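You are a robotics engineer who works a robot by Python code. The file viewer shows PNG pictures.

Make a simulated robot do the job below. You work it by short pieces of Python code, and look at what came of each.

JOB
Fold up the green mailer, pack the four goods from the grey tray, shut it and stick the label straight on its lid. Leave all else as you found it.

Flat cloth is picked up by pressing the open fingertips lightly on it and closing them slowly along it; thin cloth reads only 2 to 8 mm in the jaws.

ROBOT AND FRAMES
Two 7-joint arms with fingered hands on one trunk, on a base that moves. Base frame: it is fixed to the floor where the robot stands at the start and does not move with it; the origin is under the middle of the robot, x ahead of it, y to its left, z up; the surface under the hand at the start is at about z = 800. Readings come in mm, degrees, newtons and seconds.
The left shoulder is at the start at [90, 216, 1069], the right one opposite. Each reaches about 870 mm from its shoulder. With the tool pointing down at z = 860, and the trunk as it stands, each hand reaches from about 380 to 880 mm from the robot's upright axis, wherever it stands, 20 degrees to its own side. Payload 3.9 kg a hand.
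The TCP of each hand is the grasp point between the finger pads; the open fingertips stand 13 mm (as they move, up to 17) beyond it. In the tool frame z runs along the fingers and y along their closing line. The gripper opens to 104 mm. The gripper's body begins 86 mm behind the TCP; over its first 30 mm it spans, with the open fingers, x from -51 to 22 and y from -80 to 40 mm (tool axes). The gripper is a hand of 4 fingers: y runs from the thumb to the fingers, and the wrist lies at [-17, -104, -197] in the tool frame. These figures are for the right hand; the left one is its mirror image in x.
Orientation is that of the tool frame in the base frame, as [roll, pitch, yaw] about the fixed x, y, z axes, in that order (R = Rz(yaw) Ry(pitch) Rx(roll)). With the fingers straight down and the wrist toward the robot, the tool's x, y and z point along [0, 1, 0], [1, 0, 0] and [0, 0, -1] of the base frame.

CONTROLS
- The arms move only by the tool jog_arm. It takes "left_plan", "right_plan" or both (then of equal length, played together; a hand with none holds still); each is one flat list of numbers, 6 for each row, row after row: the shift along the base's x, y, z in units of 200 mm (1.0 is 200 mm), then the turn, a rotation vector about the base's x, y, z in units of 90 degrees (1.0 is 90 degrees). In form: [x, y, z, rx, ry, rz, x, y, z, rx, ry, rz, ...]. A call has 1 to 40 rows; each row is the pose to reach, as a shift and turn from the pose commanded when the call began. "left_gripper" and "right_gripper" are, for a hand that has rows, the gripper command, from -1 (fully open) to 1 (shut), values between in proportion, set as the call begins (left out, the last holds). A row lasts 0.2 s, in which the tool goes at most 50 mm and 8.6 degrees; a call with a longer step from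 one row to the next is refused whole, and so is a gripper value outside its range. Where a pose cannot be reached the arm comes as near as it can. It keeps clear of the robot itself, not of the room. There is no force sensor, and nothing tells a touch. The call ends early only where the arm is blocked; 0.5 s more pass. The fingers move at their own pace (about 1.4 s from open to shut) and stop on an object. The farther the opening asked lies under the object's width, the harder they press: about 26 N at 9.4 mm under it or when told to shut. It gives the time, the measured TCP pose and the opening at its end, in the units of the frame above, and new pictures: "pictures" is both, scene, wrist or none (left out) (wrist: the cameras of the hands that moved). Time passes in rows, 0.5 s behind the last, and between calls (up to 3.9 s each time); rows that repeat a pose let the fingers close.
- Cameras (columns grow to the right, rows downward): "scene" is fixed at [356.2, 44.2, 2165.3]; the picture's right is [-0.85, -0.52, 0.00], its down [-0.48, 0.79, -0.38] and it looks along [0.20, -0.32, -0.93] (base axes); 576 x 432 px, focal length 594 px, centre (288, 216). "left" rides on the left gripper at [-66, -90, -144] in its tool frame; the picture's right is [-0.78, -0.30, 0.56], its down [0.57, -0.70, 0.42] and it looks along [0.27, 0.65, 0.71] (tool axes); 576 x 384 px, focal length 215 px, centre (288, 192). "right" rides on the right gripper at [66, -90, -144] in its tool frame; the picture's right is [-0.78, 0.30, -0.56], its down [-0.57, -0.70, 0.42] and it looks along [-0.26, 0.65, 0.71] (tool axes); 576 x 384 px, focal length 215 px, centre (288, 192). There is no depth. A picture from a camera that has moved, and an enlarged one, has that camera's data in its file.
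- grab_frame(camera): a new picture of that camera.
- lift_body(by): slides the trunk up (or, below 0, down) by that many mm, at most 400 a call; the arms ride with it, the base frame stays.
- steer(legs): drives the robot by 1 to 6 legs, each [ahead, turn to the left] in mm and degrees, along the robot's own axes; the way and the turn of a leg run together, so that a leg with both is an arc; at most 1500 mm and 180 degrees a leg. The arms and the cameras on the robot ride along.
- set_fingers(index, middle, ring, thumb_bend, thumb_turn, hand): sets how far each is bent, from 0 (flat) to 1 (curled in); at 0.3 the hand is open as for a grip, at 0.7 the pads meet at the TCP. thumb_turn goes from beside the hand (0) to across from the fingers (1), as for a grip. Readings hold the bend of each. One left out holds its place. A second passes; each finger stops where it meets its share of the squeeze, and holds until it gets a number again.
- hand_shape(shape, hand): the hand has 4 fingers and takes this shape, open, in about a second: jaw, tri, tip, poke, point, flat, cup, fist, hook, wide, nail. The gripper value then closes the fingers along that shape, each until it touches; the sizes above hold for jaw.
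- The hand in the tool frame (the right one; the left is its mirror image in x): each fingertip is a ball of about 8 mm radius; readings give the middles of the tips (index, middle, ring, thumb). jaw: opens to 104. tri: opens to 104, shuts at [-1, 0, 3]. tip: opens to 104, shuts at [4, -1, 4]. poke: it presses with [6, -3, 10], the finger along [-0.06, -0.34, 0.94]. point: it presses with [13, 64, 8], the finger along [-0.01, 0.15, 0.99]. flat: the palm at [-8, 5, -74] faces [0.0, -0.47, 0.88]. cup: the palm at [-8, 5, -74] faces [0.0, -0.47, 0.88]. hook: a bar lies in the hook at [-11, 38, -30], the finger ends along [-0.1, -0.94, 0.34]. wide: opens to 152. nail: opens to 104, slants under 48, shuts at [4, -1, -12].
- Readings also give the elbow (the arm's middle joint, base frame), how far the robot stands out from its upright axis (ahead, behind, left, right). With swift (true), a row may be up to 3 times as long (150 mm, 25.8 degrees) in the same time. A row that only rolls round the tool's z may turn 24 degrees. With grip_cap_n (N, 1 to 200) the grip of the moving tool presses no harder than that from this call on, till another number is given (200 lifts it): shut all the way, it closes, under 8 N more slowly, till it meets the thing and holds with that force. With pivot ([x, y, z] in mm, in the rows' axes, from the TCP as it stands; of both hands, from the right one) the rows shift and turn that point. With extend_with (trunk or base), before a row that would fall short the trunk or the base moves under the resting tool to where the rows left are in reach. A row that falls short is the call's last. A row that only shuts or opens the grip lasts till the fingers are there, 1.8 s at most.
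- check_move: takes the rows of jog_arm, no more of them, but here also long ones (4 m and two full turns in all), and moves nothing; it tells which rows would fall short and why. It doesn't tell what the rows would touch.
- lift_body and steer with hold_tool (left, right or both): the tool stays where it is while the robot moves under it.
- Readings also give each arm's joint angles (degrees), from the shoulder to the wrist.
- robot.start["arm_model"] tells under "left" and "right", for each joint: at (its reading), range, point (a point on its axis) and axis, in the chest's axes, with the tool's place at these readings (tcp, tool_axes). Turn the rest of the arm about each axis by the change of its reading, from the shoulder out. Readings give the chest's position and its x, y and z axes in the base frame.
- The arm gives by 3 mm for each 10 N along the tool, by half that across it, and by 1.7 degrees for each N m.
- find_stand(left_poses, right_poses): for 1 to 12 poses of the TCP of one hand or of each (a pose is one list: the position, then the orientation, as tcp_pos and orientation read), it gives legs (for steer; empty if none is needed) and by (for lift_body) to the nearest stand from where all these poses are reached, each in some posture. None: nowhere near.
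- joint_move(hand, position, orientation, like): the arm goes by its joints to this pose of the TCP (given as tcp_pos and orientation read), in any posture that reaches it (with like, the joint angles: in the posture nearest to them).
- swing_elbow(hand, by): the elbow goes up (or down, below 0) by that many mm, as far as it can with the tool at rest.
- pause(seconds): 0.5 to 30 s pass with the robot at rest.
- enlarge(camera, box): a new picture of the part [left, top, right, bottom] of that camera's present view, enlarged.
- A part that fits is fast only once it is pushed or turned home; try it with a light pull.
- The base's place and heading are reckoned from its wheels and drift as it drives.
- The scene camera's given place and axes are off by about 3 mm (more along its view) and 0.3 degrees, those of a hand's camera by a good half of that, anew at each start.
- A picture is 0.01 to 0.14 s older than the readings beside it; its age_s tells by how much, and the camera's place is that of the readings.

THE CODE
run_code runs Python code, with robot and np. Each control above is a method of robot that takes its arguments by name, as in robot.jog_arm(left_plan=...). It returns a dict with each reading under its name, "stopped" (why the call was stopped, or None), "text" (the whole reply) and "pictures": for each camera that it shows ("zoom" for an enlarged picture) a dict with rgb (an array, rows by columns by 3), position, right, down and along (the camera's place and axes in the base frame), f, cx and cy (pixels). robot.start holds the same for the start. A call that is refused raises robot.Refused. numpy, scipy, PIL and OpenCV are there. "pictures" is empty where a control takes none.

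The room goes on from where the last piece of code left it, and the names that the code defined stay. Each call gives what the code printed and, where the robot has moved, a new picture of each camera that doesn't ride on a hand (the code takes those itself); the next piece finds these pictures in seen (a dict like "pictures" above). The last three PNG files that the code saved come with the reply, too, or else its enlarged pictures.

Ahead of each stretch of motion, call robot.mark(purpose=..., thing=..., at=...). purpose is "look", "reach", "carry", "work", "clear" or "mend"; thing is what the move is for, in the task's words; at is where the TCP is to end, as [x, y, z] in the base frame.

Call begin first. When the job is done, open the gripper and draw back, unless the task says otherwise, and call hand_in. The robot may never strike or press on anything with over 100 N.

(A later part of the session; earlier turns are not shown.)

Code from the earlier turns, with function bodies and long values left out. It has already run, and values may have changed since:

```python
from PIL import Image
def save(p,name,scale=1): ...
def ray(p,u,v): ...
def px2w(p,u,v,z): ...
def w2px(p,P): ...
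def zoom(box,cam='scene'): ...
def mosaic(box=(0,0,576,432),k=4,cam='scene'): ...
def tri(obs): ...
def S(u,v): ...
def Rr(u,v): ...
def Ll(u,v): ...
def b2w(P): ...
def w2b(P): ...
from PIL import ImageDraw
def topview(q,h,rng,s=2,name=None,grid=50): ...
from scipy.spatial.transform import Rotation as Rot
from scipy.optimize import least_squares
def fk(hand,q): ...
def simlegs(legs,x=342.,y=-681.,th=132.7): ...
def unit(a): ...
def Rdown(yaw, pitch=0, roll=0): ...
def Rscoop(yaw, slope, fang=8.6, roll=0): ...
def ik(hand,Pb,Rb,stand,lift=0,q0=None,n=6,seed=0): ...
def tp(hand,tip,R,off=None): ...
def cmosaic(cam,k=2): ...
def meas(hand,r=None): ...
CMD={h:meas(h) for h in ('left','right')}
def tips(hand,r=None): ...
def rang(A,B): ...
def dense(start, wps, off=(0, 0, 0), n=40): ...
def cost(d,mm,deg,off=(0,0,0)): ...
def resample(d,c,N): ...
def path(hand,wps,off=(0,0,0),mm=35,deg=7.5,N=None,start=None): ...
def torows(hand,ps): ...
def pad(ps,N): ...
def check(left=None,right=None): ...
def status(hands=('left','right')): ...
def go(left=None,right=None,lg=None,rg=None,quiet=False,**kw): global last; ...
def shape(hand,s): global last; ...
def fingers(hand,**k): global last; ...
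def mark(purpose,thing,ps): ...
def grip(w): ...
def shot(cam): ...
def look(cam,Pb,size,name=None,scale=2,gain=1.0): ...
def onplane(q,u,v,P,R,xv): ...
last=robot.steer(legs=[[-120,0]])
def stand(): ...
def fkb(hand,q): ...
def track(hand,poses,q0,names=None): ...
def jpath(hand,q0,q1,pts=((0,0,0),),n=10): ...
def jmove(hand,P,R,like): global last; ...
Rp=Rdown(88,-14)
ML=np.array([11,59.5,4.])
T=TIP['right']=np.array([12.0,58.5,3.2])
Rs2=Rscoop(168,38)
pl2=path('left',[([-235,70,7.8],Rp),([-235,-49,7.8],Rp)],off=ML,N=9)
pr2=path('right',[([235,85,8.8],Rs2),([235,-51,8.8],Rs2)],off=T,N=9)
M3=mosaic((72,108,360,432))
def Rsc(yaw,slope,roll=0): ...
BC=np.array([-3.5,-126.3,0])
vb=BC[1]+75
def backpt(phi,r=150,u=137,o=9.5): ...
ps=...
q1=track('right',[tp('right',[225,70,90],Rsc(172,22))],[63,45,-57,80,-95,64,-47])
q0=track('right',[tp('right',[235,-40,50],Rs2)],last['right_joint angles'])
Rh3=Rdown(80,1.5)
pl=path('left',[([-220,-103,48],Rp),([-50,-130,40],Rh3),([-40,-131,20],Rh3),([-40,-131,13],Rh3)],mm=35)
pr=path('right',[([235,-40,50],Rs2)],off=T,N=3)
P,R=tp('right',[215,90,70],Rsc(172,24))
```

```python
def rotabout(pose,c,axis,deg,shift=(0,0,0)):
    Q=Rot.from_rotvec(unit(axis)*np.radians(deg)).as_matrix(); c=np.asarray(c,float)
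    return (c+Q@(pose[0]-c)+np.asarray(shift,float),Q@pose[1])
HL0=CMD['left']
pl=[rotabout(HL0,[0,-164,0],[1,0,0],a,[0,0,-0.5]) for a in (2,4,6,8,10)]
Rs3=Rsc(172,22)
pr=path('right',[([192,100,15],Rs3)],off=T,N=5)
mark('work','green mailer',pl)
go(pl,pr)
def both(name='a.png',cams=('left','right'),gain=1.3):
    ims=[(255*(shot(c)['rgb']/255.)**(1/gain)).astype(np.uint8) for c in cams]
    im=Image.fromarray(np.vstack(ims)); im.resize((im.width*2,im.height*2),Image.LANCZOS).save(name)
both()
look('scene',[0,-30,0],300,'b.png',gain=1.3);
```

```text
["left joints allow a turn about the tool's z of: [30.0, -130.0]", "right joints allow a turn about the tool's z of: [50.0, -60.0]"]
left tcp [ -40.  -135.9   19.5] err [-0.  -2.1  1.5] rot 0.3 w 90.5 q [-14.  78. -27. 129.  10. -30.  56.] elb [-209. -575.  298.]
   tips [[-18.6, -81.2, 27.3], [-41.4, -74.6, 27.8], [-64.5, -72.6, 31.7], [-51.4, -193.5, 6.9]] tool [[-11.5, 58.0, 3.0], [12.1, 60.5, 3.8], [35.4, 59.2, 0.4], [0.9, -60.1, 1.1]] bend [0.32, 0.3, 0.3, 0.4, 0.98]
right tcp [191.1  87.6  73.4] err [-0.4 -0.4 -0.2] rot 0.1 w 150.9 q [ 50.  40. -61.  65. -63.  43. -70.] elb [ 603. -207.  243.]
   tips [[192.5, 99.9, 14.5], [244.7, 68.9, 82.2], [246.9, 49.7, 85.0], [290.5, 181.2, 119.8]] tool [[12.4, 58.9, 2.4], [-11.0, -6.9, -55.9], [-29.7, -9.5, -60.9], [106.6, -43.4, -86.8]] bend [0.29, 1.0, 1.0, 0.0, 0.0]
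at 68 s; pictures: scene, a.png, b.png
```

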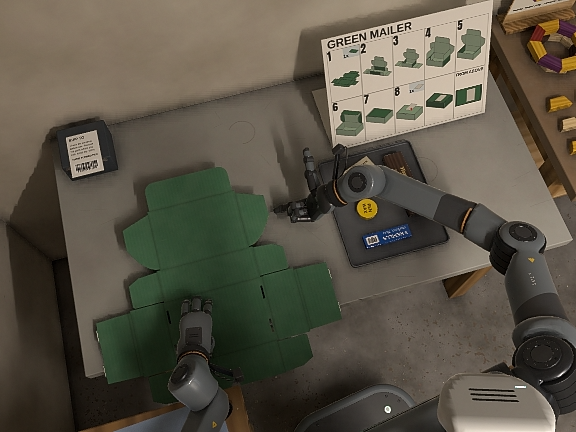

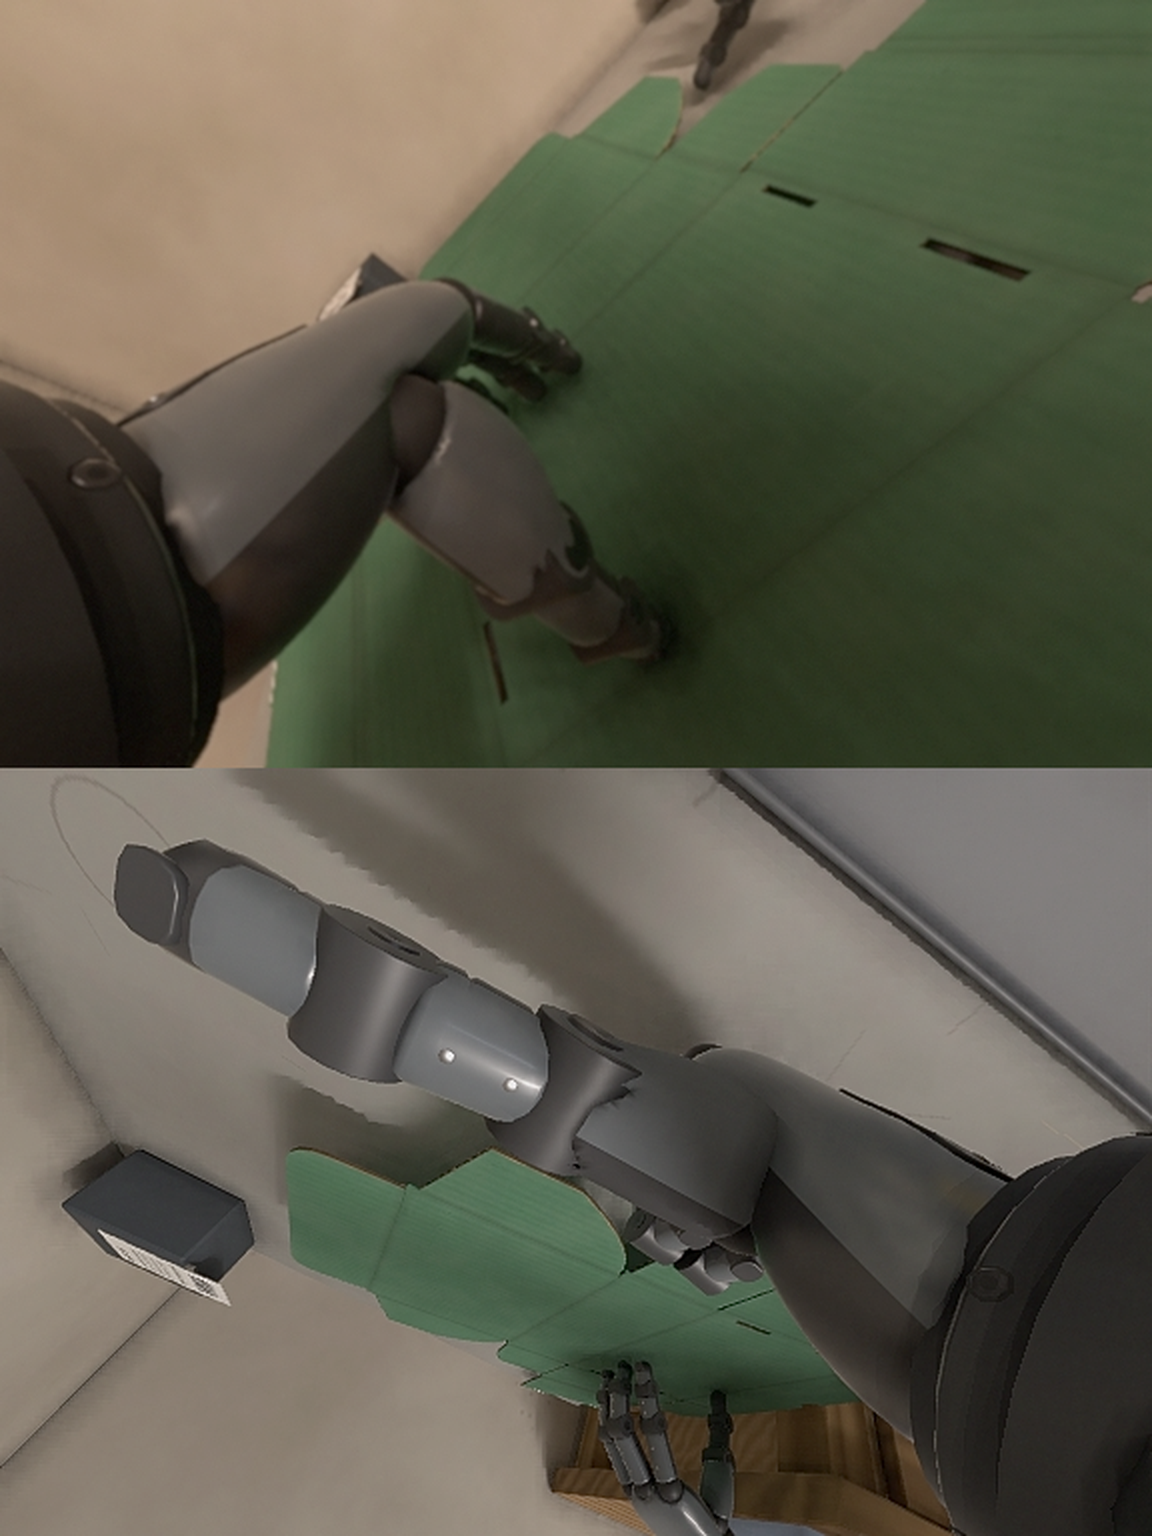

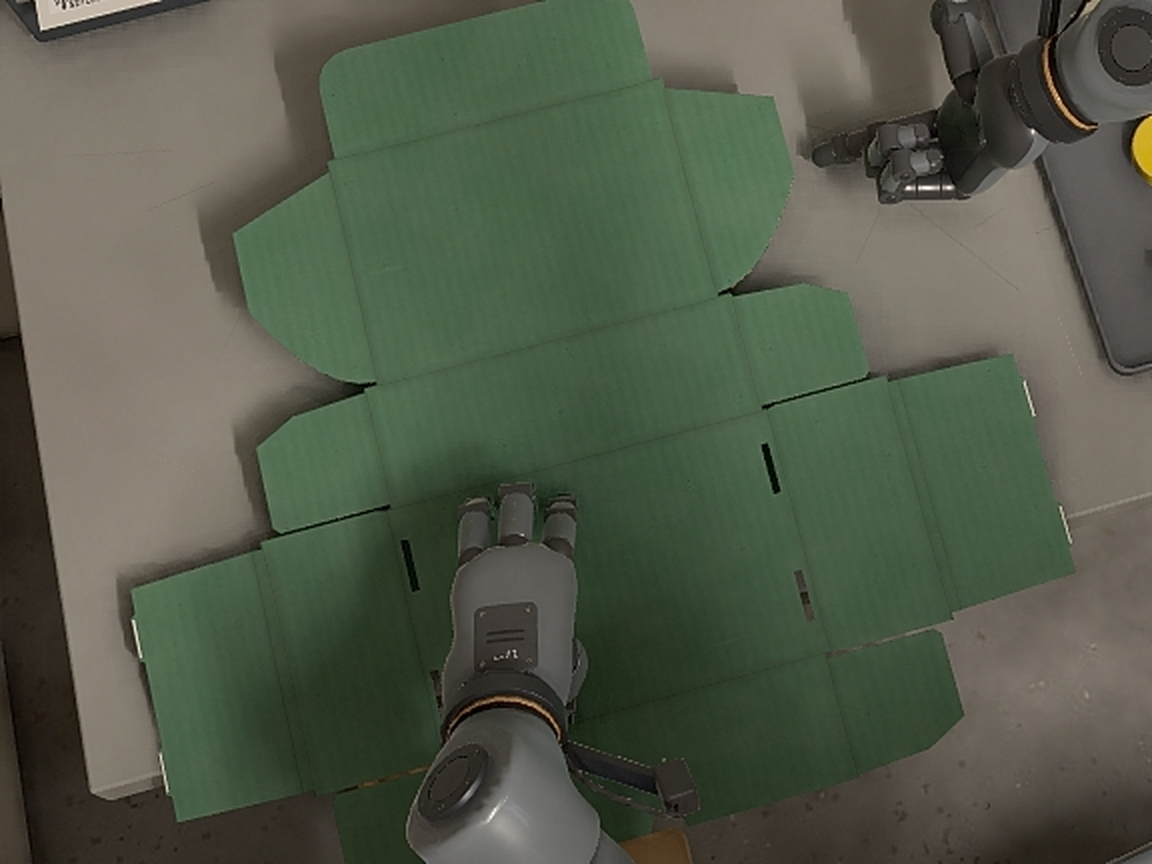

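```python
def mir(pts,su=1,sv=1): return [(su*a,sv*b) for a,b in pts]
ear=[(114.5,78),(181,78),(185,82),(185,132),(160,145),(114.5,148)]
dust=[(107,152.5),(120,155),(130,161),(140,169),(150,180),(162,197),(173,214),(173,267),(107,290)]
PAN={'base':(None,None,None,[(-117.5,-75),(117.5,-75),(117.5,75),(-117.5,75)]),
'front':('base',(0,-75),(-1,0),[(-114.5,-75),(-114.5,-150.5),(114.5,-150.5),(114.5,-75)]),
'back':('base',(0,75),(1,0),[(-114.5,75),(-114.5,150),(114.5,150),(114.5,75)]),
'lid':('back',(0,150),(1,0),[(-107,150),(-107,296),(107,296),(107,150)]),
'tuck':('lid',(0,296),(1,0),[(-102,296),(-102,346),(-96,360),(-82,366),(82,366),(96,360),(102,346),(102,296)])}
for s,n in ((1,'R'),(-1,'L')):
    PAN['earF'+n]=('front',(s*114.5,0),(0,-s),mir(ear,s,-1)); PAN['earB'+n]=('back',(s*114.5,0),(0,-s),mir(ear,s,1))
    PAN['dust'+n]=('lid',(s*106.5,0),(0,-s),mir(dust,s))
    PAN['out'+n]=('base',(s*117.5,0),(0,-s),mir([(117.5,-76.5),(193.5,-76.5),(193.5,76.5),(117.5,76.5)],s))
    PAN['str'+n]=('out'+n,(s*193.5,0),(0,-s),mir([(193.5,-72),(200.5,-72),(200.5,72),(193.5,72)],s))
    PAN['in'+n]=('str'+n,(s*200.5,0),(0,-s),mir([(200.5,-72),(273.5,-69.5),(273.5,-54),(276.5,-52),(276.5,-27),(273.5,-25),(273.5,25),(276.5,27),(276.5,52),(273.5,54),(273.5,69.5),(200.5,72)],s))
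BX={k:0. for k in PAN if k!='base'}; BX.update(x=-3.5,y=-126.3,z=1.5,yaw=-0.25,pitch=0.,roll=0.)
def frames(B):
    F={'base':(Rot.from_euler('xyz',[B['pitch'],B['roll'],B['yaw']],degrees=True).as_matrix(),np.array([B['x'],B['y'],B['z']]))}
    for k,(par,c,a,_) in PAN.items():
        if par is None: continue
        Q=Rot.from_rotvec(np.array([a[0],a[1],0.])*np.radians(B[k])).as_matrix(); c=np.array([c[0],c[1],0.])
        R,t=F[par]; F[k]=(R@Q,R@(c-Q@c)+t)
    return F
def bp(B,k,a,b,o=0.,F=None):
    R,t=(F or frames(B))[k]; return R@np.array([a,b,o],float)+t
def overlay(q,B,name,scale=2,gain=1.3,o=0):
    im=Image.fromarray((255*(q['rgb']/255.)**(1/gain)).astype(np.uint8)); im=im.resize((int(im.width*scale),int(im.height*scale)),Image.LANCZOS); d=ImageDraw.Draw(im,'RGBA'); F=frames(B)
    for k,v in PAN.items():
        pts=[bp(B,k,a,b,o,F) for a,b in v[3]]
        for A,C in zip(pts,pts[1:]+pts[:1]):
            W=b2w(np.array([A,C]))
            if ((W-q['position'])@q['along']).min()<20: continue
            px=w2px(q,W)*scale; d.line([tuple(px[0]),tuple(px[1])],fill=(255,60,255,150),width=1)
    if name: im.save(name)
    return im
def fitB(B,keys,obs):
    # obs: (picture, panel, a, b, px, py) with px,py in the 2x picture
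    def f(x):
        C=dict(B); C.update(zip(keys,x)); F=frames(C)
        return np.concatenate([(w2px(q,b2w(bp(C,k,a,b,0,F)))*2-[u,v])/q['f']*np.linalg.norm(b2w(bp(C,k,a,b,0,F))-q['position'])/2 for q,k,a,b,u,v in obs]+[(x-np.array([B[k] for k in keys]))*0.003])
    r=least_squares(f,[B[k] for k in keys]); C=dict(B); C.update(zip(keys,r.x))
    print({k:round(float(C[k]),1) for k in keys},'res mm',np.linalg.norm(r.fun[:2*len(obs)].reshape(-1,2),axis=1).round(1)); return C
zs=look('scene',[0,-30,0],300)
B=dict(BX); B.update(pitch=10,z=8,y=-127)
B=fitB(B,['back','lid'],[(zs,'dustR',173,267,773,97),(zs,'dustL',-173,267,234,236),(zs,'earBR',185,132,850,294),(zs,'earBL',-185,132,257,446),(zs,'lid',107,296,662,80)])
print(bp(B,'dustR',173,226),bp(B,'earBR',185,132))
overlay(zs,B,'a.png');
```

```text
{'back': -3.0, 'lid': -0.7} res mm [1.  1.5 2.3 1.8 1.7]
[170.47500193  96.0751358   38.59429858] [182.06735658   2.62411699  27.99570201]
at 70 s; pictures: a.png
```

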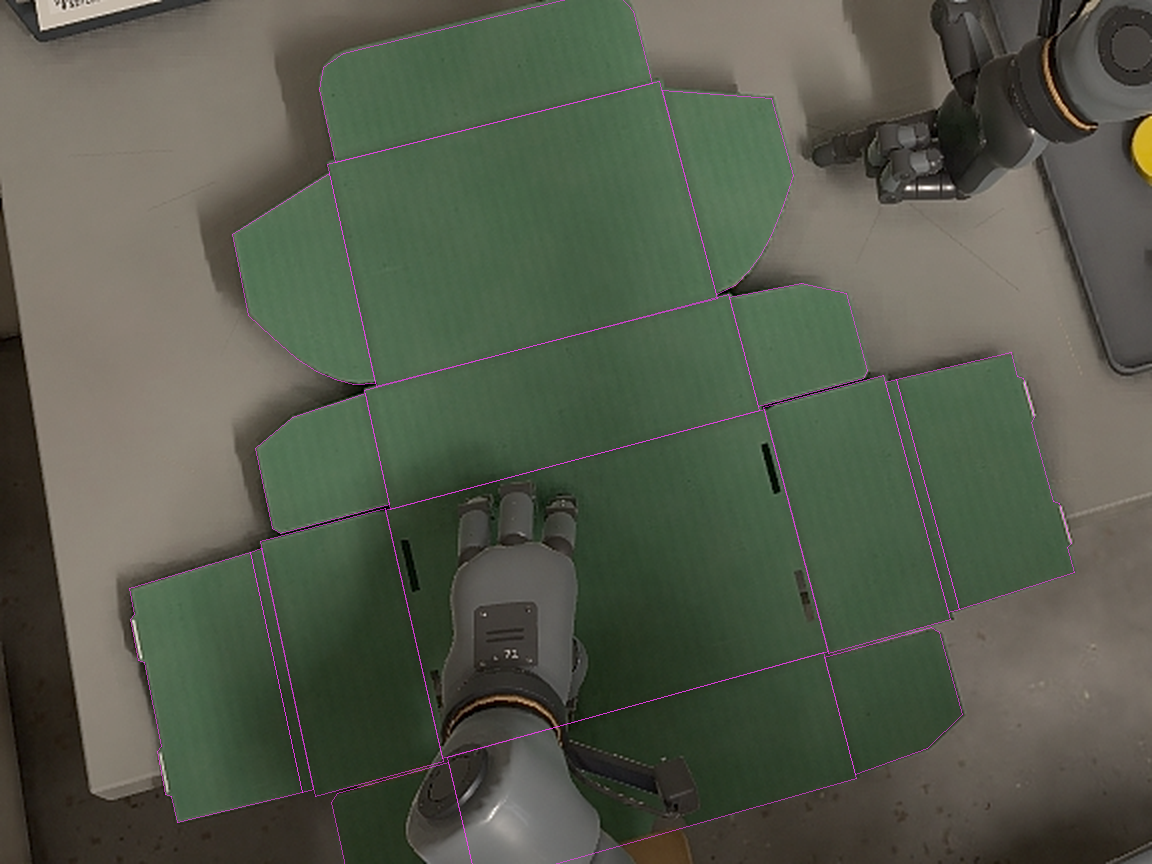

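```python
pr=path('right',[([137,100,14],Rs3)],off=T,mm=20)
mark('reach','green mailer',pr)
go(None,pr,quiet=True)
fingers('left',thumb_bend=0.1,thumb_turn=0.0)
Rh4=Rdown(80,12)
pl=path('left',[([-45,-92,18],Rh4),([-45,-95,7.5],Rh4)],off=ML,mm=10)
mark('work','green mailer',pl)
go(pl)
look('scene',[0,-30,0],300,'b.png',gain=1.3);
```

```text
["right joints allow a turn about the tool's z of: [40.0, -140.0]"]
["left joints allow a turn about the tool's z of: [30.0, -130.0]"]
left tcp [ -44.4 -154.5    1.3] err [-0.   0.5  2.3] rot 0.3 w 140.2 q [-21.  76. -24. 128.   6. -25.  57.] elb [-202. -600.  292.]
   tips [[-22.5, -99.1, 12.4], [-44.4, -91.7, 12.0], [-69.5, -91.4, 13.4], [42.9, -235.2, 49.4]] tool [[-12.2, 59.3, 1.5], [10.6, 62.8, 2.6], [35.4, 59.2, 0.4], [-99.7, -53.1, -60.7]] bend [0.31, 0.28, 0.3, 0.13, 0.19]
at 74 s; pictures: scene, b.png
```

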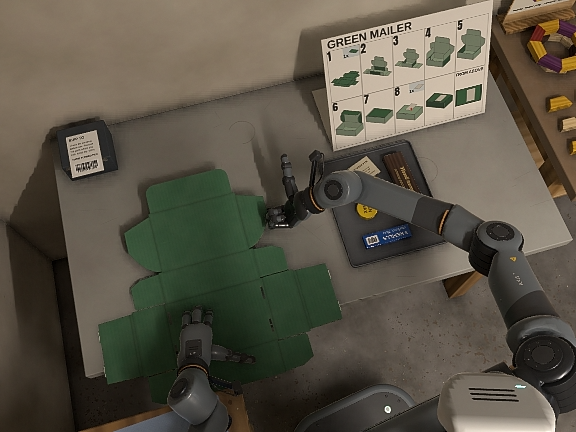

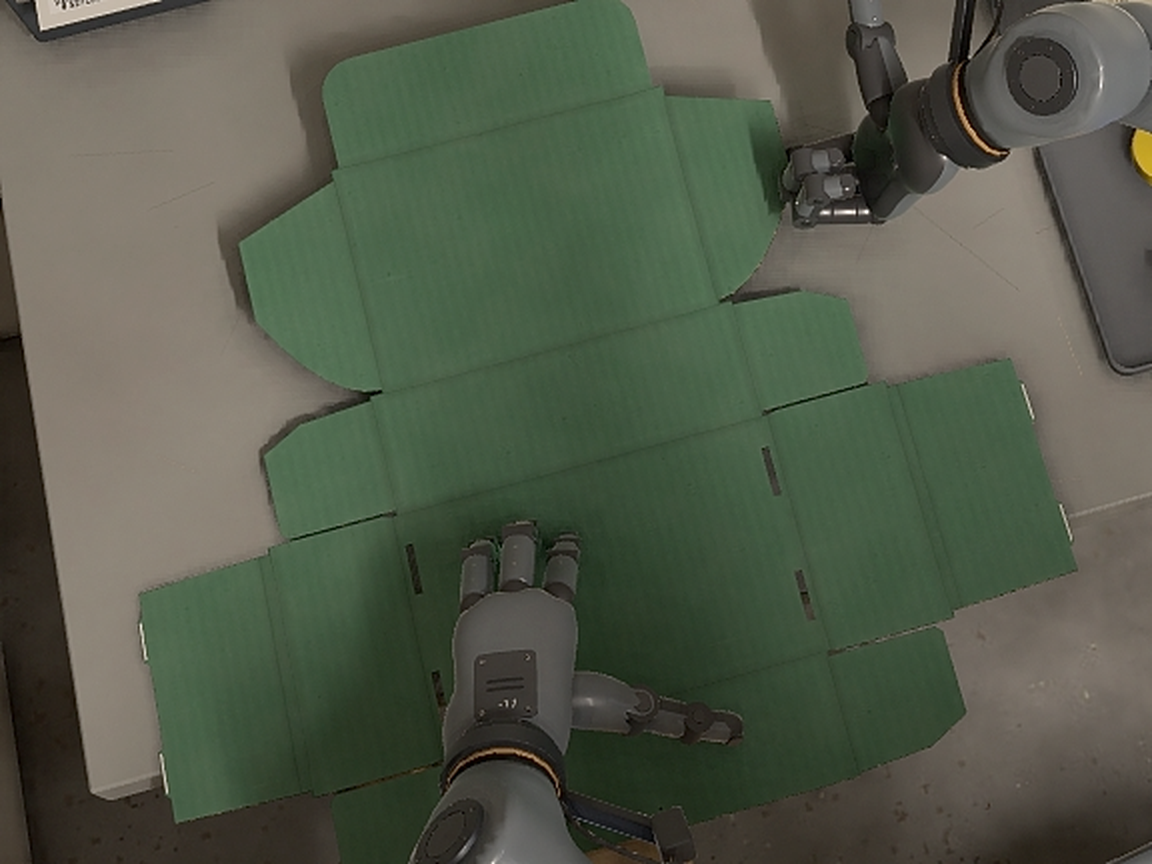

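```python
wps=[(backpt(a,u=134),Rsc(172,s)) for a,s in [(12,18),(24,13),(36,9),(48,7),(60,6),(72,6),(84,6),(95,6)]]
pr=path('right',wps,off=T,mm=22)
mark('work','green mailer',pr)
go(None,pr)
both()
zs=look('scene',[0,-30,50],300,'b.png',gain=1.3)
```

```text
["right joints allow a turn about the tool's z of: [260.0, -10.0]"]
right tcp [149.5 -70.  207.2] err [ 0.1 -0.8 -0.5] rot 0.3 w 150.4 q [ 44.  56. -60. 109. -73.  23. -45.] elb [ 679. -238.  270.]
   tips [[133.7, -55.9, 151.3], [203.2, -88.9, 200.2], [206.0, -108.2, 201.4], [258.6, 21.8, 228.2]] tool [[11.6, 58.5, 3.4], [-11.0, -6.9, -55.9], [-29.7, -9.5, -60.9], [106.6, -43.4, -86.8]] bend [0.29, 1.0, 1.0, 0.0, 0.0]
at 77 s; pictures: scene, a.png, b.png
```

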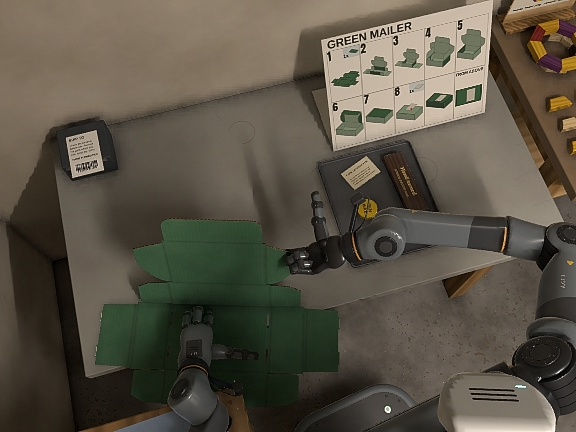

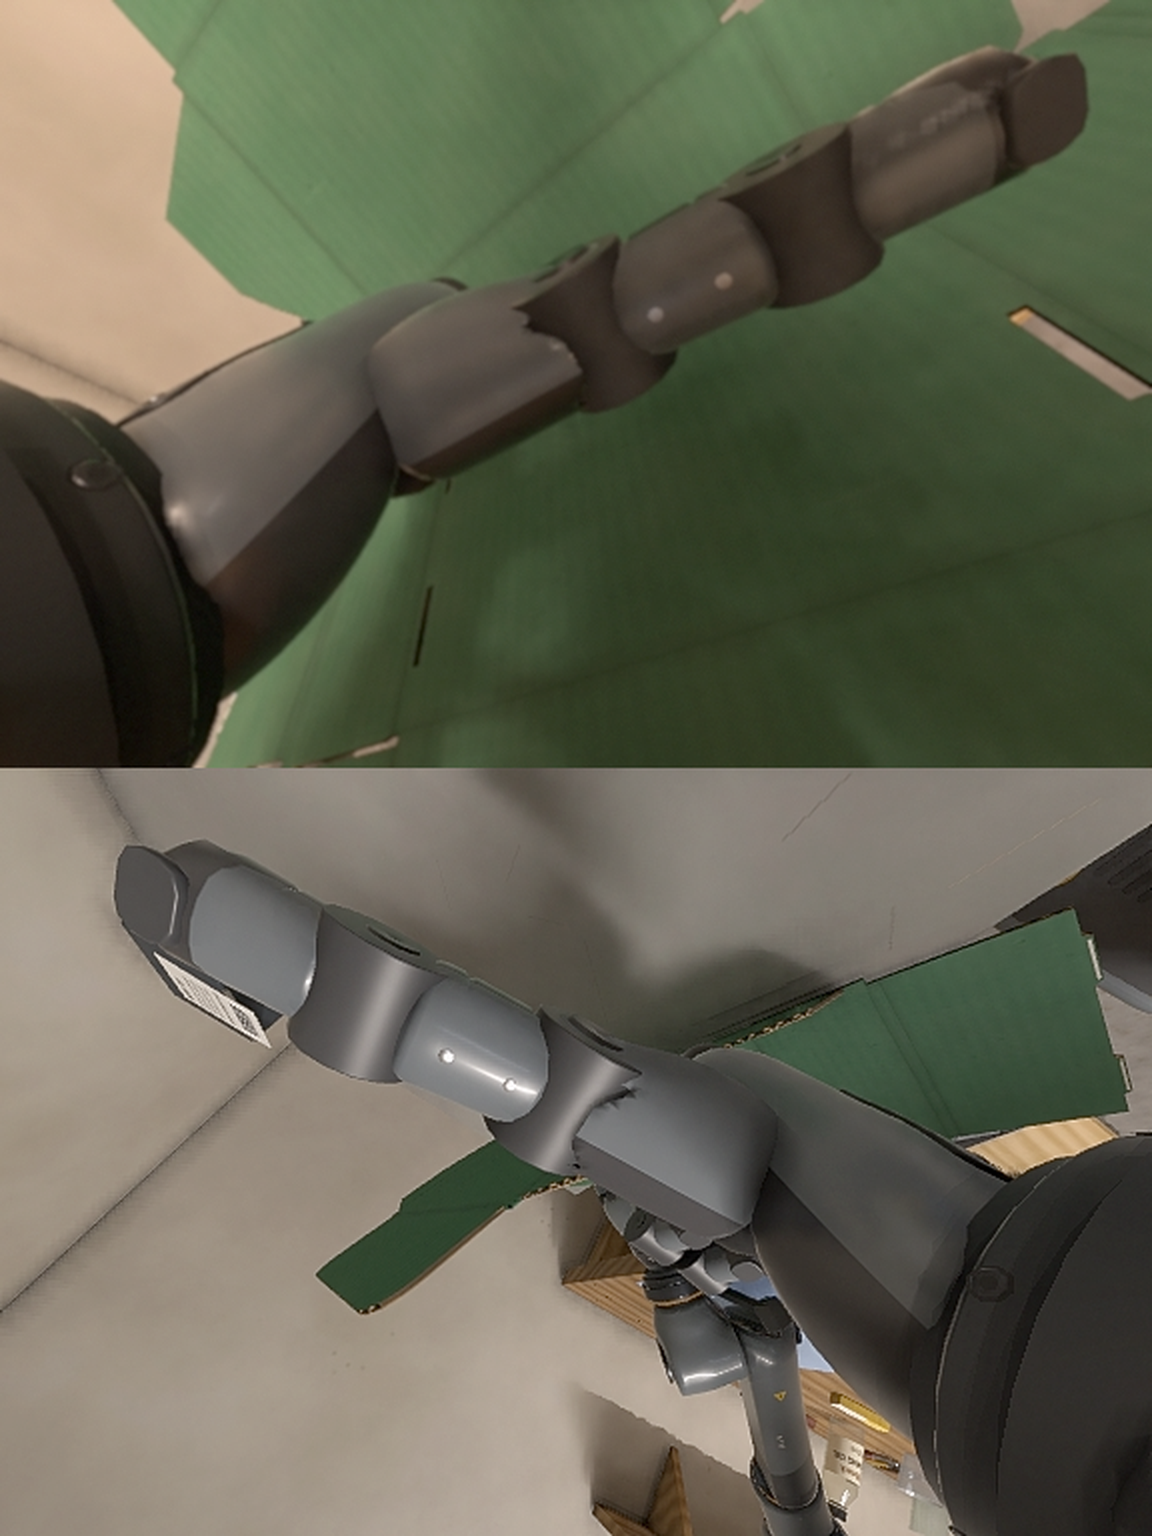

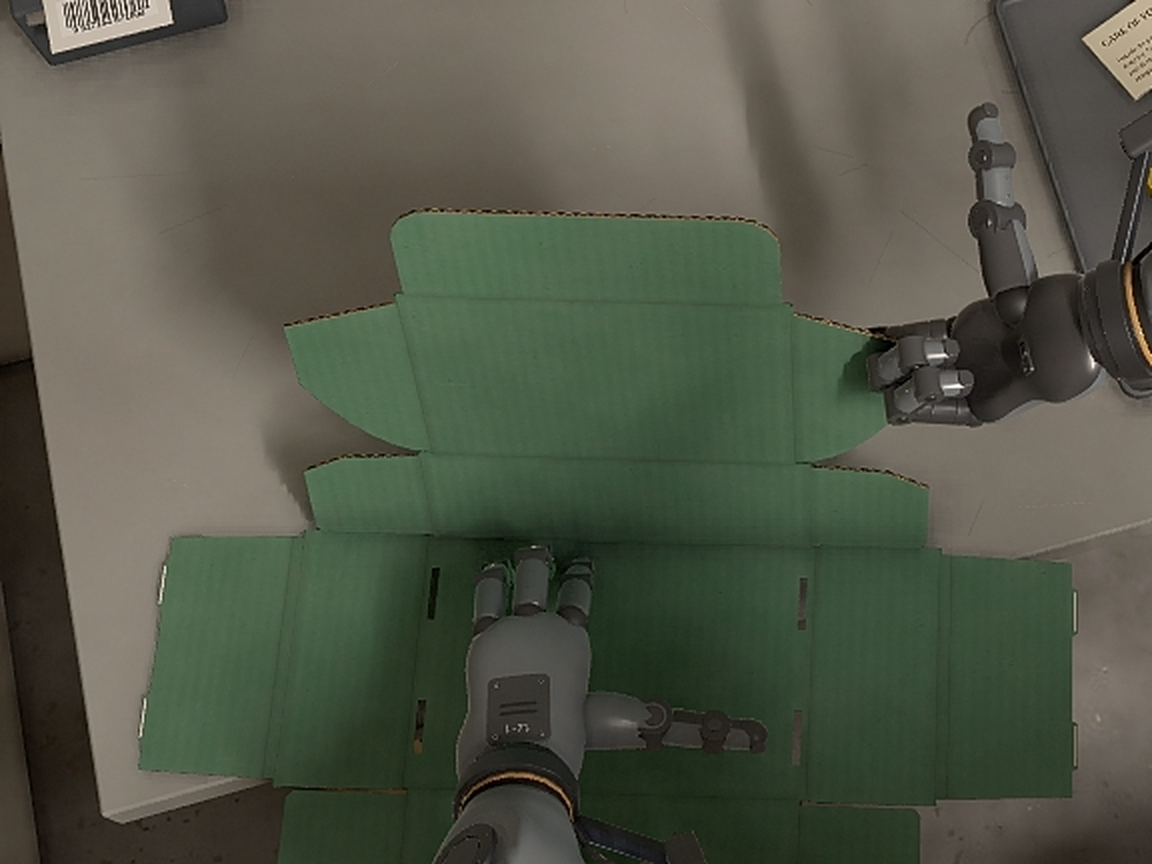

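```python
B=dict(BX); B.update(yaw=-15,back=75,lid=5,y=-140)
obs=[(zs,'inR',273.5,69.5,1072,563),(zs,'inR',273.5,-69.5,1072,797),(zs,'inL',-273.5,69.5,171,537),(zs,'inL',-273.5,-69.5,140,770),
(zs,'base',111.5,40,803,603),(zs,'base',111.5,-40,797,737),(zs,'base',-111.5,40,433,593),(zs,'base',-111.5,-40,420,726),
(zs,'earBR',185,132,928,488),(zs,'earBL',-185,132,305,470),(zs,'lid',107,296,792,304),(zs,'lid',-107,296,396,294),(zs,'dustL',-173,267,285,326),(zs,'tuck',82,366,743,220),(zs,'tuck',-82,366,425,211),(zs,'lid',107,150,797,462),(zs,'lid',-107,150,428,452)]
B=fitB(B,['x','y','z','yaw','pitch','roll','back','lid','tuck'],obs)
overlay(zs,B,'a.png'); status(('left',))
```

```text
{'x': -15.2, 'y': -160.0, 'z': 1.1, 'yaw': -17.3, 'pitch': 1.3, 'roll': 0.3, 'back': 62.8, 'lid': 6.1, 'tuck': 1.2} res mm [0.9 0.2 0.6 0.6 0.4 0.5 0.4 0.7 0.7 0.7 0.7 0.1 1.1 0.4 0.2 0.7 2.4]
left tcp [ -43.2 -154.8    0.3] err [1.3 0.2 1.3] rot 0.5 w 150.9 q [-21.  75. -24. 128.   5. -25.  57.] elb [-201. -596.  286.]
   tips [[-21.0, -99.7, 11.6], [-43.4, -93.8, 10.8], [-67.9, -91.7, 12.8], [53.0, -234.2, 75.8]] tool [[-12.2, 59.3, 1.5], [10.9, 60.9, 2.8], [35.4, 59.2, 0.4], [-108.4, -43.5, -87.2]] bend [0.32, 0.29, 0.3, 0.07, 0.0]
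at 77 s; pictures: a.png
```

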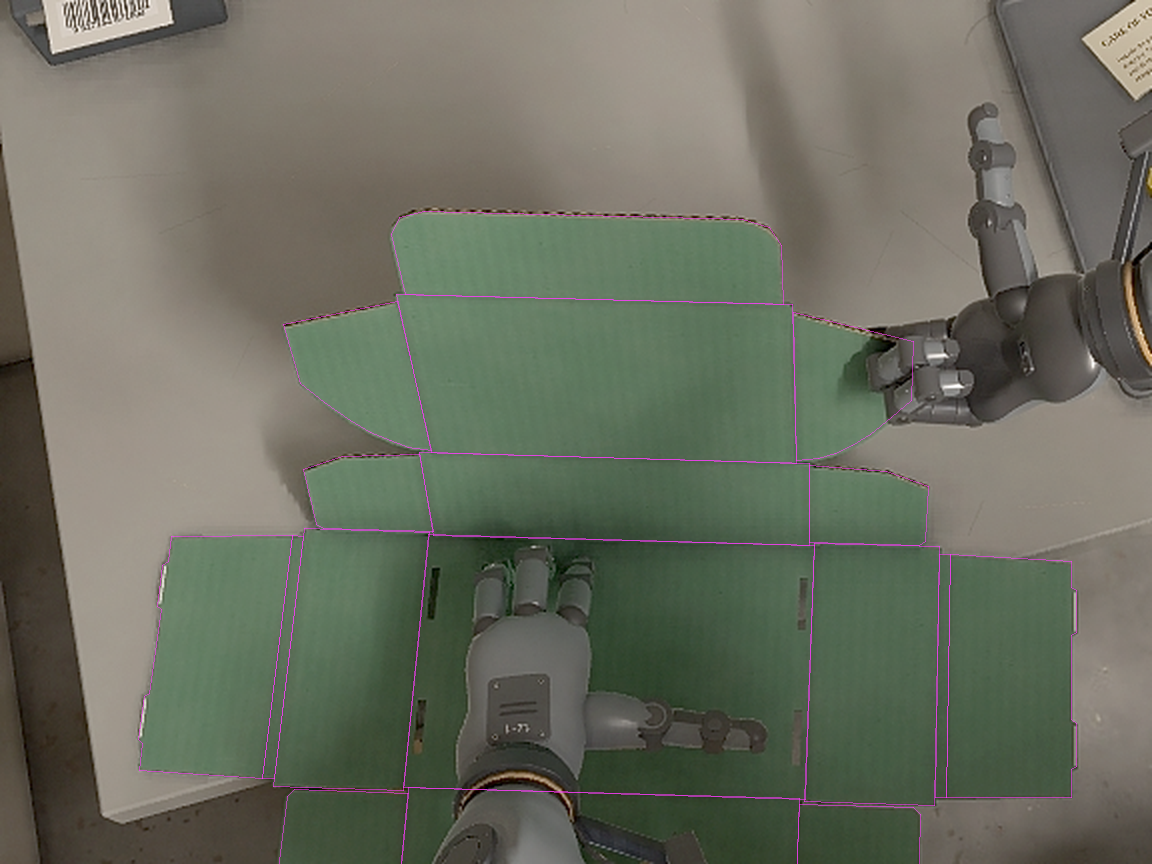

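```python
BX=dict(B); BX.update(z=1.5,pitch=0,roll=0)
def Rz(a): return Rot.from_euler('z',a,degrees=True).as_matrix()
def bw(p,R=None,B=None):
    B=B or BX; Q=Rz(B['yaw']); p=Q@np.asarray(p,float)+[B['x'],B['y'],0]
    return p if R is None else (p,Q@R)
def wb(p,B=None):
    B=B or BX; return (np.asarray(p,float)-[B['x'],B['y'],0])@Rz(B['yaw'])
def backpt(phi,r=158,u=132,o=9.5):
    a=np.radians(phi); return [u,75+r*np.cos(a)+o*np.sin(a),1.5+r*np.sin(a)-o*np.cos(a)]
print(wb(tips('right')[0]),wb(tips('left')))
pr=path('right',[bw(backpt(58,u=122),Rsc(184,6)),bw(backpt(47),Rsc(180,6))],off=T,mm=20)
Rh5=Rdown(90,15)
pl=path('left',[bw([-40,52,20],Rz(10)@Rh4),bw([62,58,20],Rh5),bw([62,60,4.5],Rh5)],off=ML,mm=25)
check(pl,pr)
mark('mend','green mailer',pl)
go(None,pr,quiet=True)
zs=look('scene',[0,-30,50],300,'b.png',gain=1.3)
```

```text
[111.09527322 143.79303468 151.34182306] [[-23.48209984  55.87758057  11.64911477]
 [-46.63104309  54.77871345  10.76655184]
 [-70.65393305  49.51290351  12.78447245]
 [ 87.20455732 -50.51523032  75.82857969]]
every row is in reach
left fingertips at the last pose, as now bent (base frame): [[581.0, -185.0, 806.0], [602.0, -175.0, 806.0], [622.0, -161.0, 808.0], [437.0, -127.0, 866.0]]
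right fingertips at the last pose, as now bent (base frame): [[606.0, -322.0, 910.0], [531.0, -338.0, 960.0], [516.0, -324.0, 962.0], [556.0, -460.0, 987.0]]
["right joints allow a turn about the tool's z of: [260.0, 0.0]"]
at 78 s; pictures: scene, b.png
```

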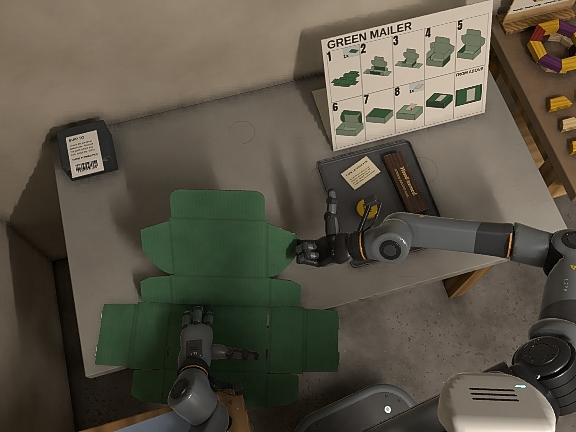

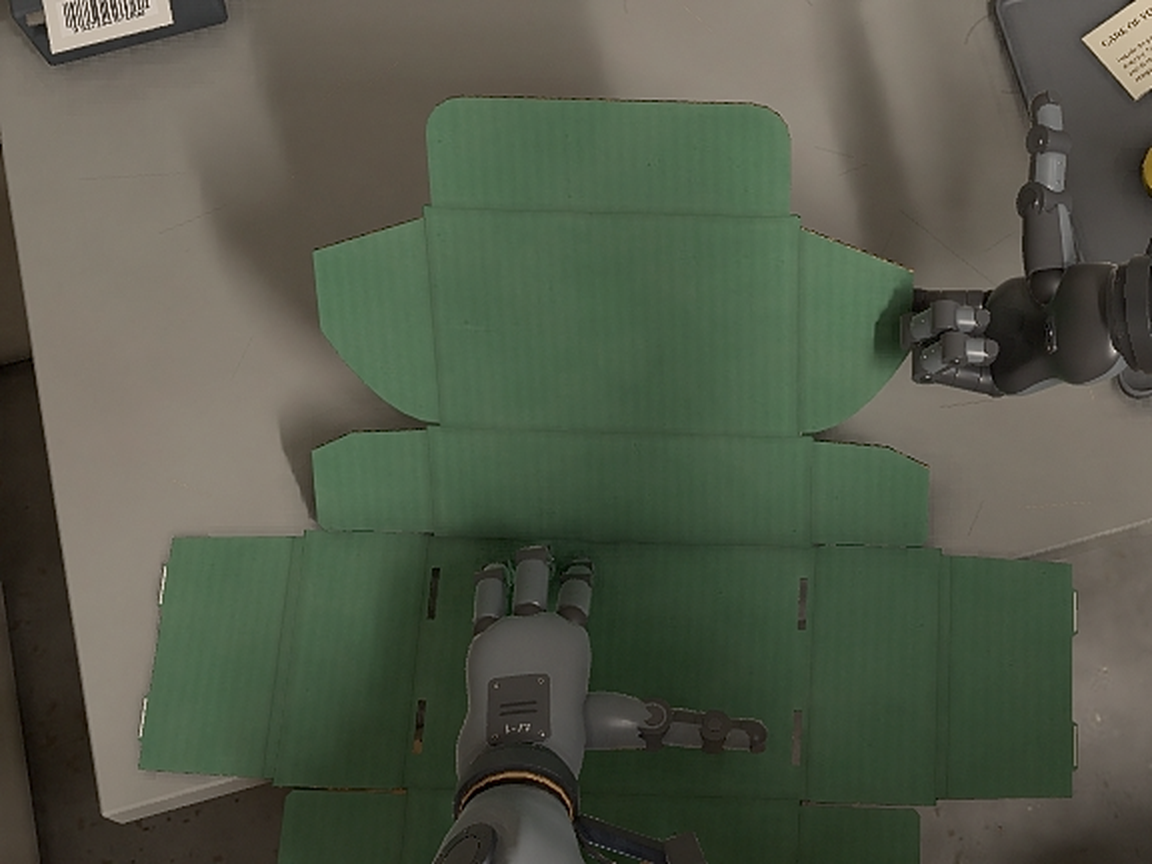

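```python
obs=[(zs,'earBR',185,132,928,466),(zs,'earBL',-185,132,313,451),(zs,'lid',107,296,799,215),(zs,'lid',-107,296,425,207),(zs,'dustL',-173,267,314,251),(zs,'tuck',82,366,755,104),(zs,'tuck',-82,366,460,97),(zs,'dustR',173,267,912,271),(zs,'lid',107,150,800,434),(zs,'lid',-107,150,438,424)]
B=fitB(BX,['back','lid','tuck','dustR'],obs)
t=tips('right')[0]; F=frames(B); print(F['dustR'][0].T@(t-F['dustR'][1]))
```

```text
{'back': 43.2, 'lid': 5.0, 'tuck': 2.0, 'dustR': 7.6} res mm [0.4 1.2 0.5 0.9 1.6 0.6 0.8 0.3 1.2 1.8]
[131.46891247 232.62645228 -10.27827208]
at 78 s; pictures: none, as the robot has not moved
```

```python
pr=path('right',[bw(backpt(27),Rsc(180,10))],off=T,mm=20)
go(None,pr,quiet=True)
zs=look('scene',[0,-30,50],300,'b.png',gain=1.3)
```

```text
["right joints allow a turn about the tool's z of: [270.0, -10.0]"]
at 79 s; pictures: scene, b.png
```

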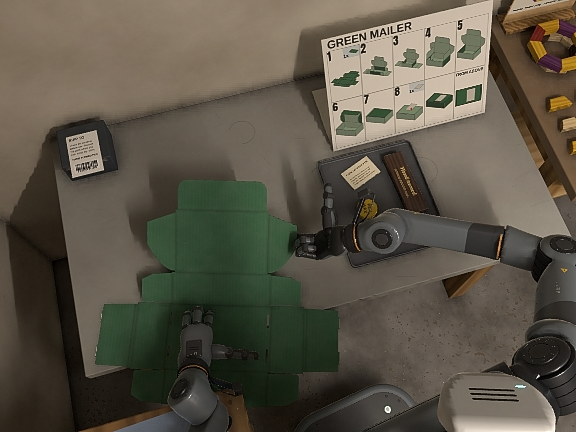

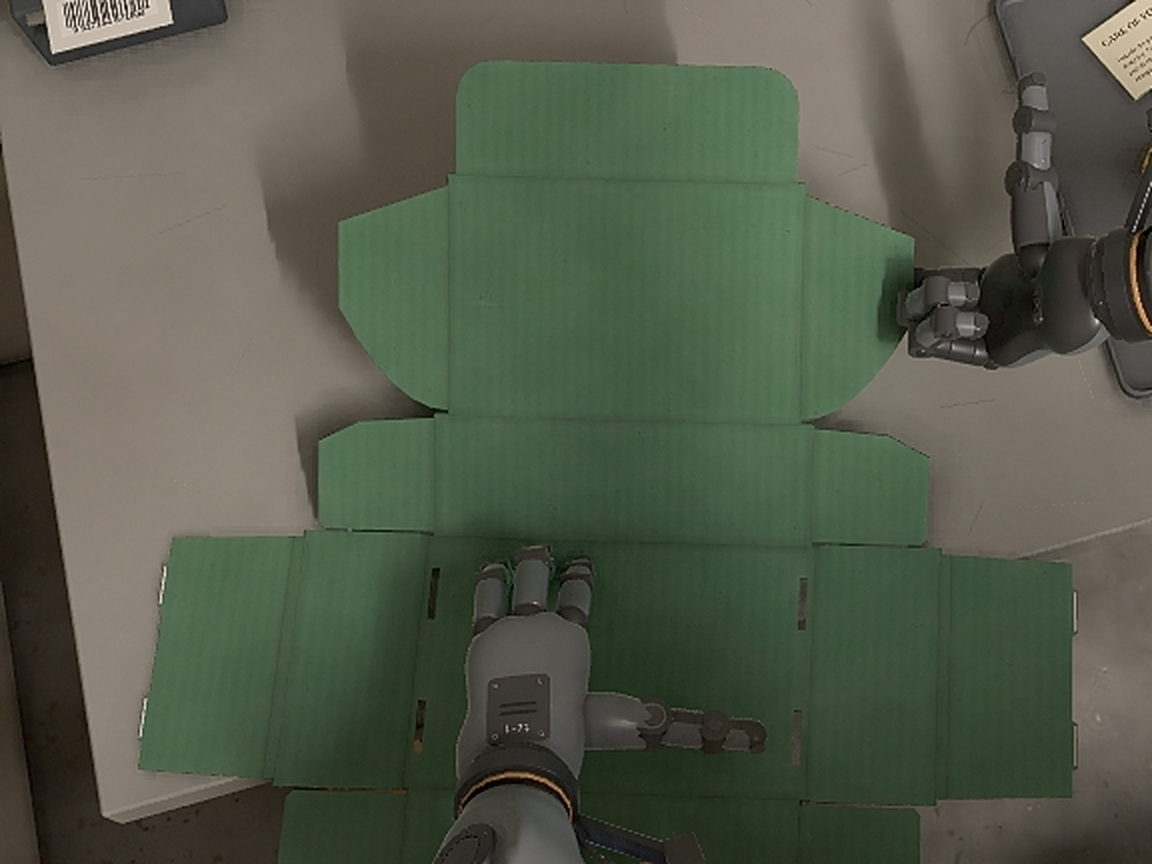

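```python
obs=[(zs,'earBR',185,132,929,458),(zs,'earBL',-185,132,319,440),(zs,'lid',107,296,805,183),(zs,'lid',-107,296,449,174),(zs,'dustL',-173,267,339,222),(zs,'tuck',82,366,765,67),(zs,'tuck',-82,366,488,60),(zs,'dustR',173,267,913,239),(zs,'lid',107,150,801,423),(zs,'lid',-107,150,448,414),(zs,'dustL',-173,214,339,306)]
B=fitB(B,['back','lid','tuck','dustR'],obs)
t=tips('right')[0]; F=frames(B); print(F['dustR'][0].T@(t-F['dustR'][1]))
both()
```

```text
{'back': 26.4, 'lid': 2.3, 'tuck': 5.0, 'dustR': 10.6} res mm [1.3 0.4 0.6 0.8 1.1 0.3 0.4 1.1 0.7 0.2 0.8]
[130.00294381 231.0247456  -16.69220749]
at 79 s; pictures: a.png
```

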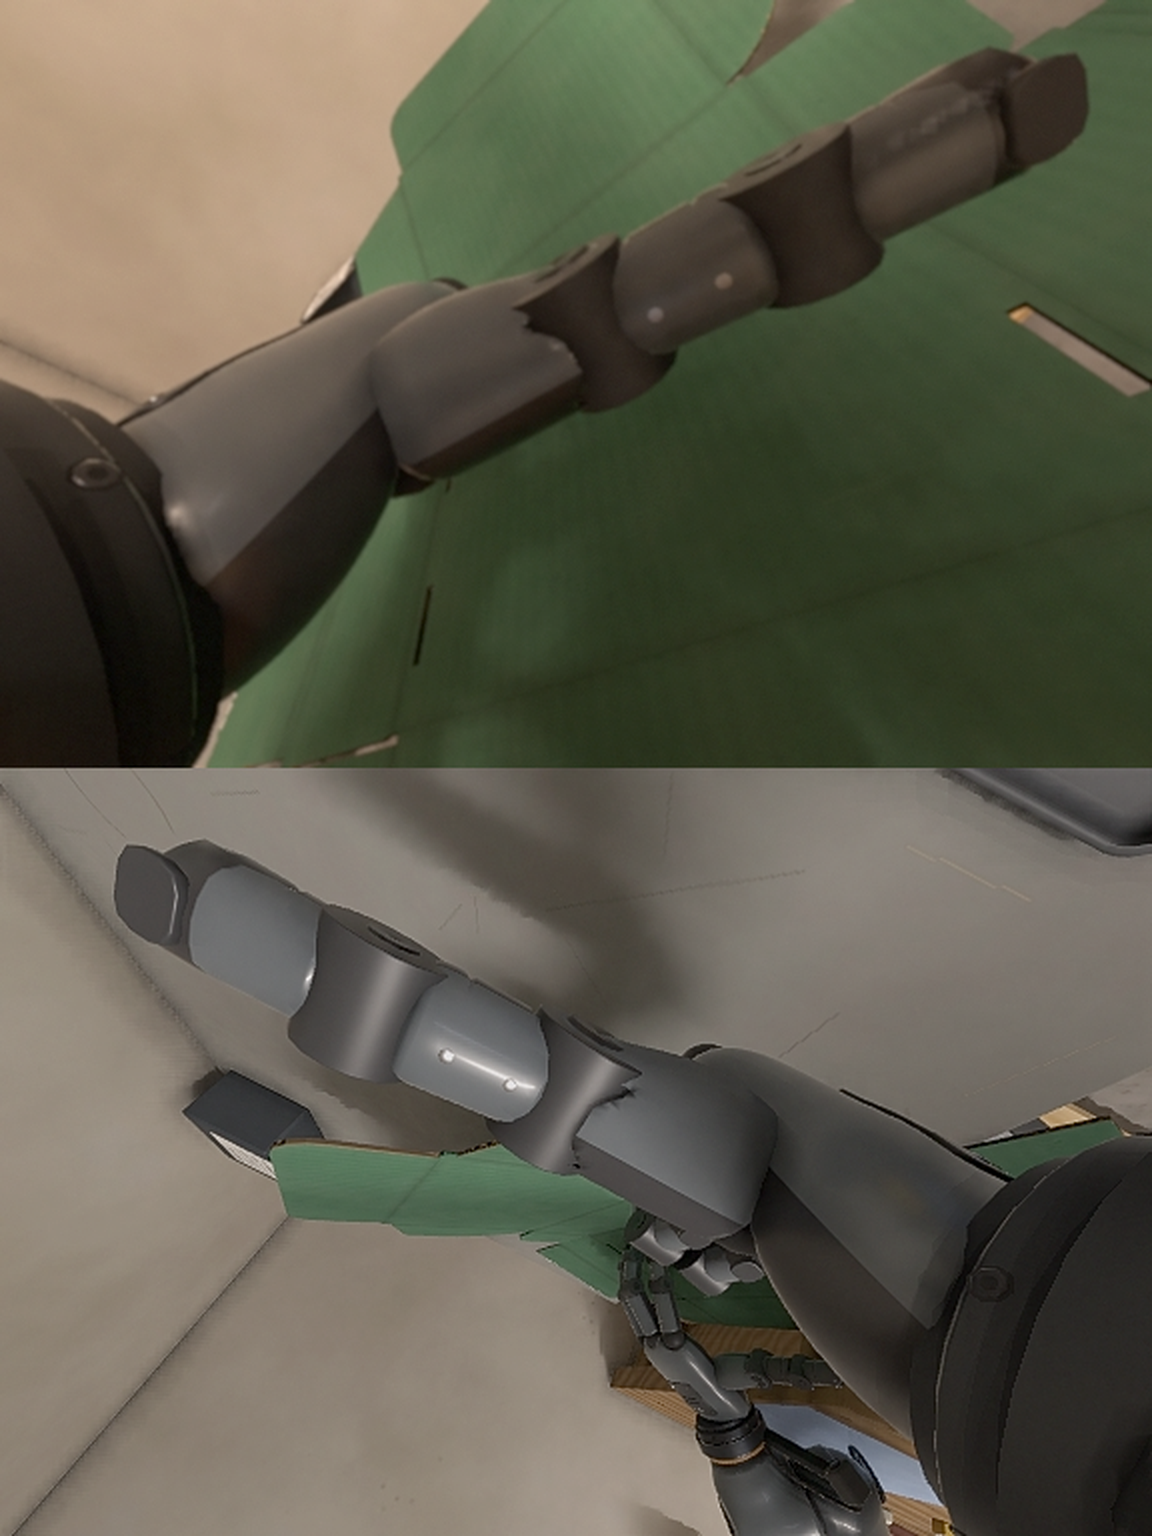

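```python
zr=zoom([115,160,345,290],'right'); overlay(zr,B,'a.png',gain=1.4)
```

```text
at 79 s; pictures: a.png
```

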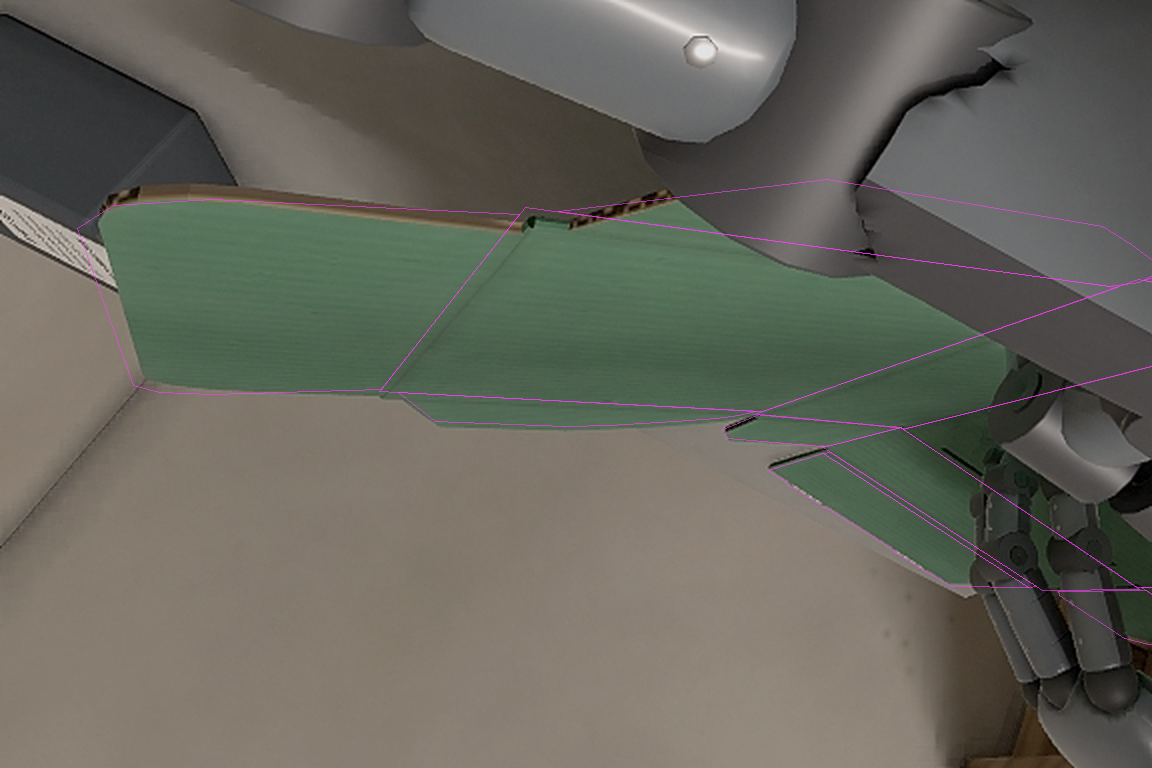

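```python
pr=path('right',[bw(backpt(15),Rsc(180,12))],off=T,mm=20)
pl=path('left',[bw([-40,52,20],Rz(10)@Rh4),bw([62,58,20],Rh5),bw([62,60,4.5],Rh5)],off=ML,mm=25)
go(pl,pr)
zs=look('scene',[0,-30,50],300,'b.png',gain=1.3)
zr=look('right',bp(B,'lid',50,260),300); overlay(zr,B,'a.png',gain=1.4);
```

```text
["left joints allow a turn about the tool's z of: [40.0, -110.0]", "right joints allow a turn about the tool's z of: [280.0, -10.0]"]
left tcp [  54.6 -178.2   -3.6] err [-0.3  2.2  3.4] rot 0.8 w 151.2 q [-21.  64. -33. 133.  -7. -30.  51.] elb [-177. -612.  237.]
   tips [[83.4, -126.9, 10.9], [62.0, -117.1, 10.8], [37.8, -113.2, 12.3], [139.4, -272.9, 67.8]] tool [[-12.2, 59.3, 1.5], [11.1, 62.1, 2.6], [35.4, 59.2, 0.4], [-108.4, -43.5, -87.2]] bend [0.32, 0.29, 0.3, 0.07, 0.0]
right tcp [187.    4.4  89.6] err [ 0.4 -1.  -1.1] rot 0.1 w 150.4 q [ 38.  50. -60.  92. -72.  21. -55.] elb [ 665. -258.  227.]
   tips [[180.0, 19.3, 31.3], [237.4, -22.9, 88.6], [236.9, -42.3, 90.5], [306.7, 78.7, 120.2]] tool [[12.2, 59.3, 2.8], [-11.0, -6.9, -55.9], [-29.7, -9.5, -60.9], [106.6, -43.4, -86.8]] bend [0.29, 1.0, 1.0, 0.0, 0.0]
at 81 s; pictures: scene, b.png, a.png
```

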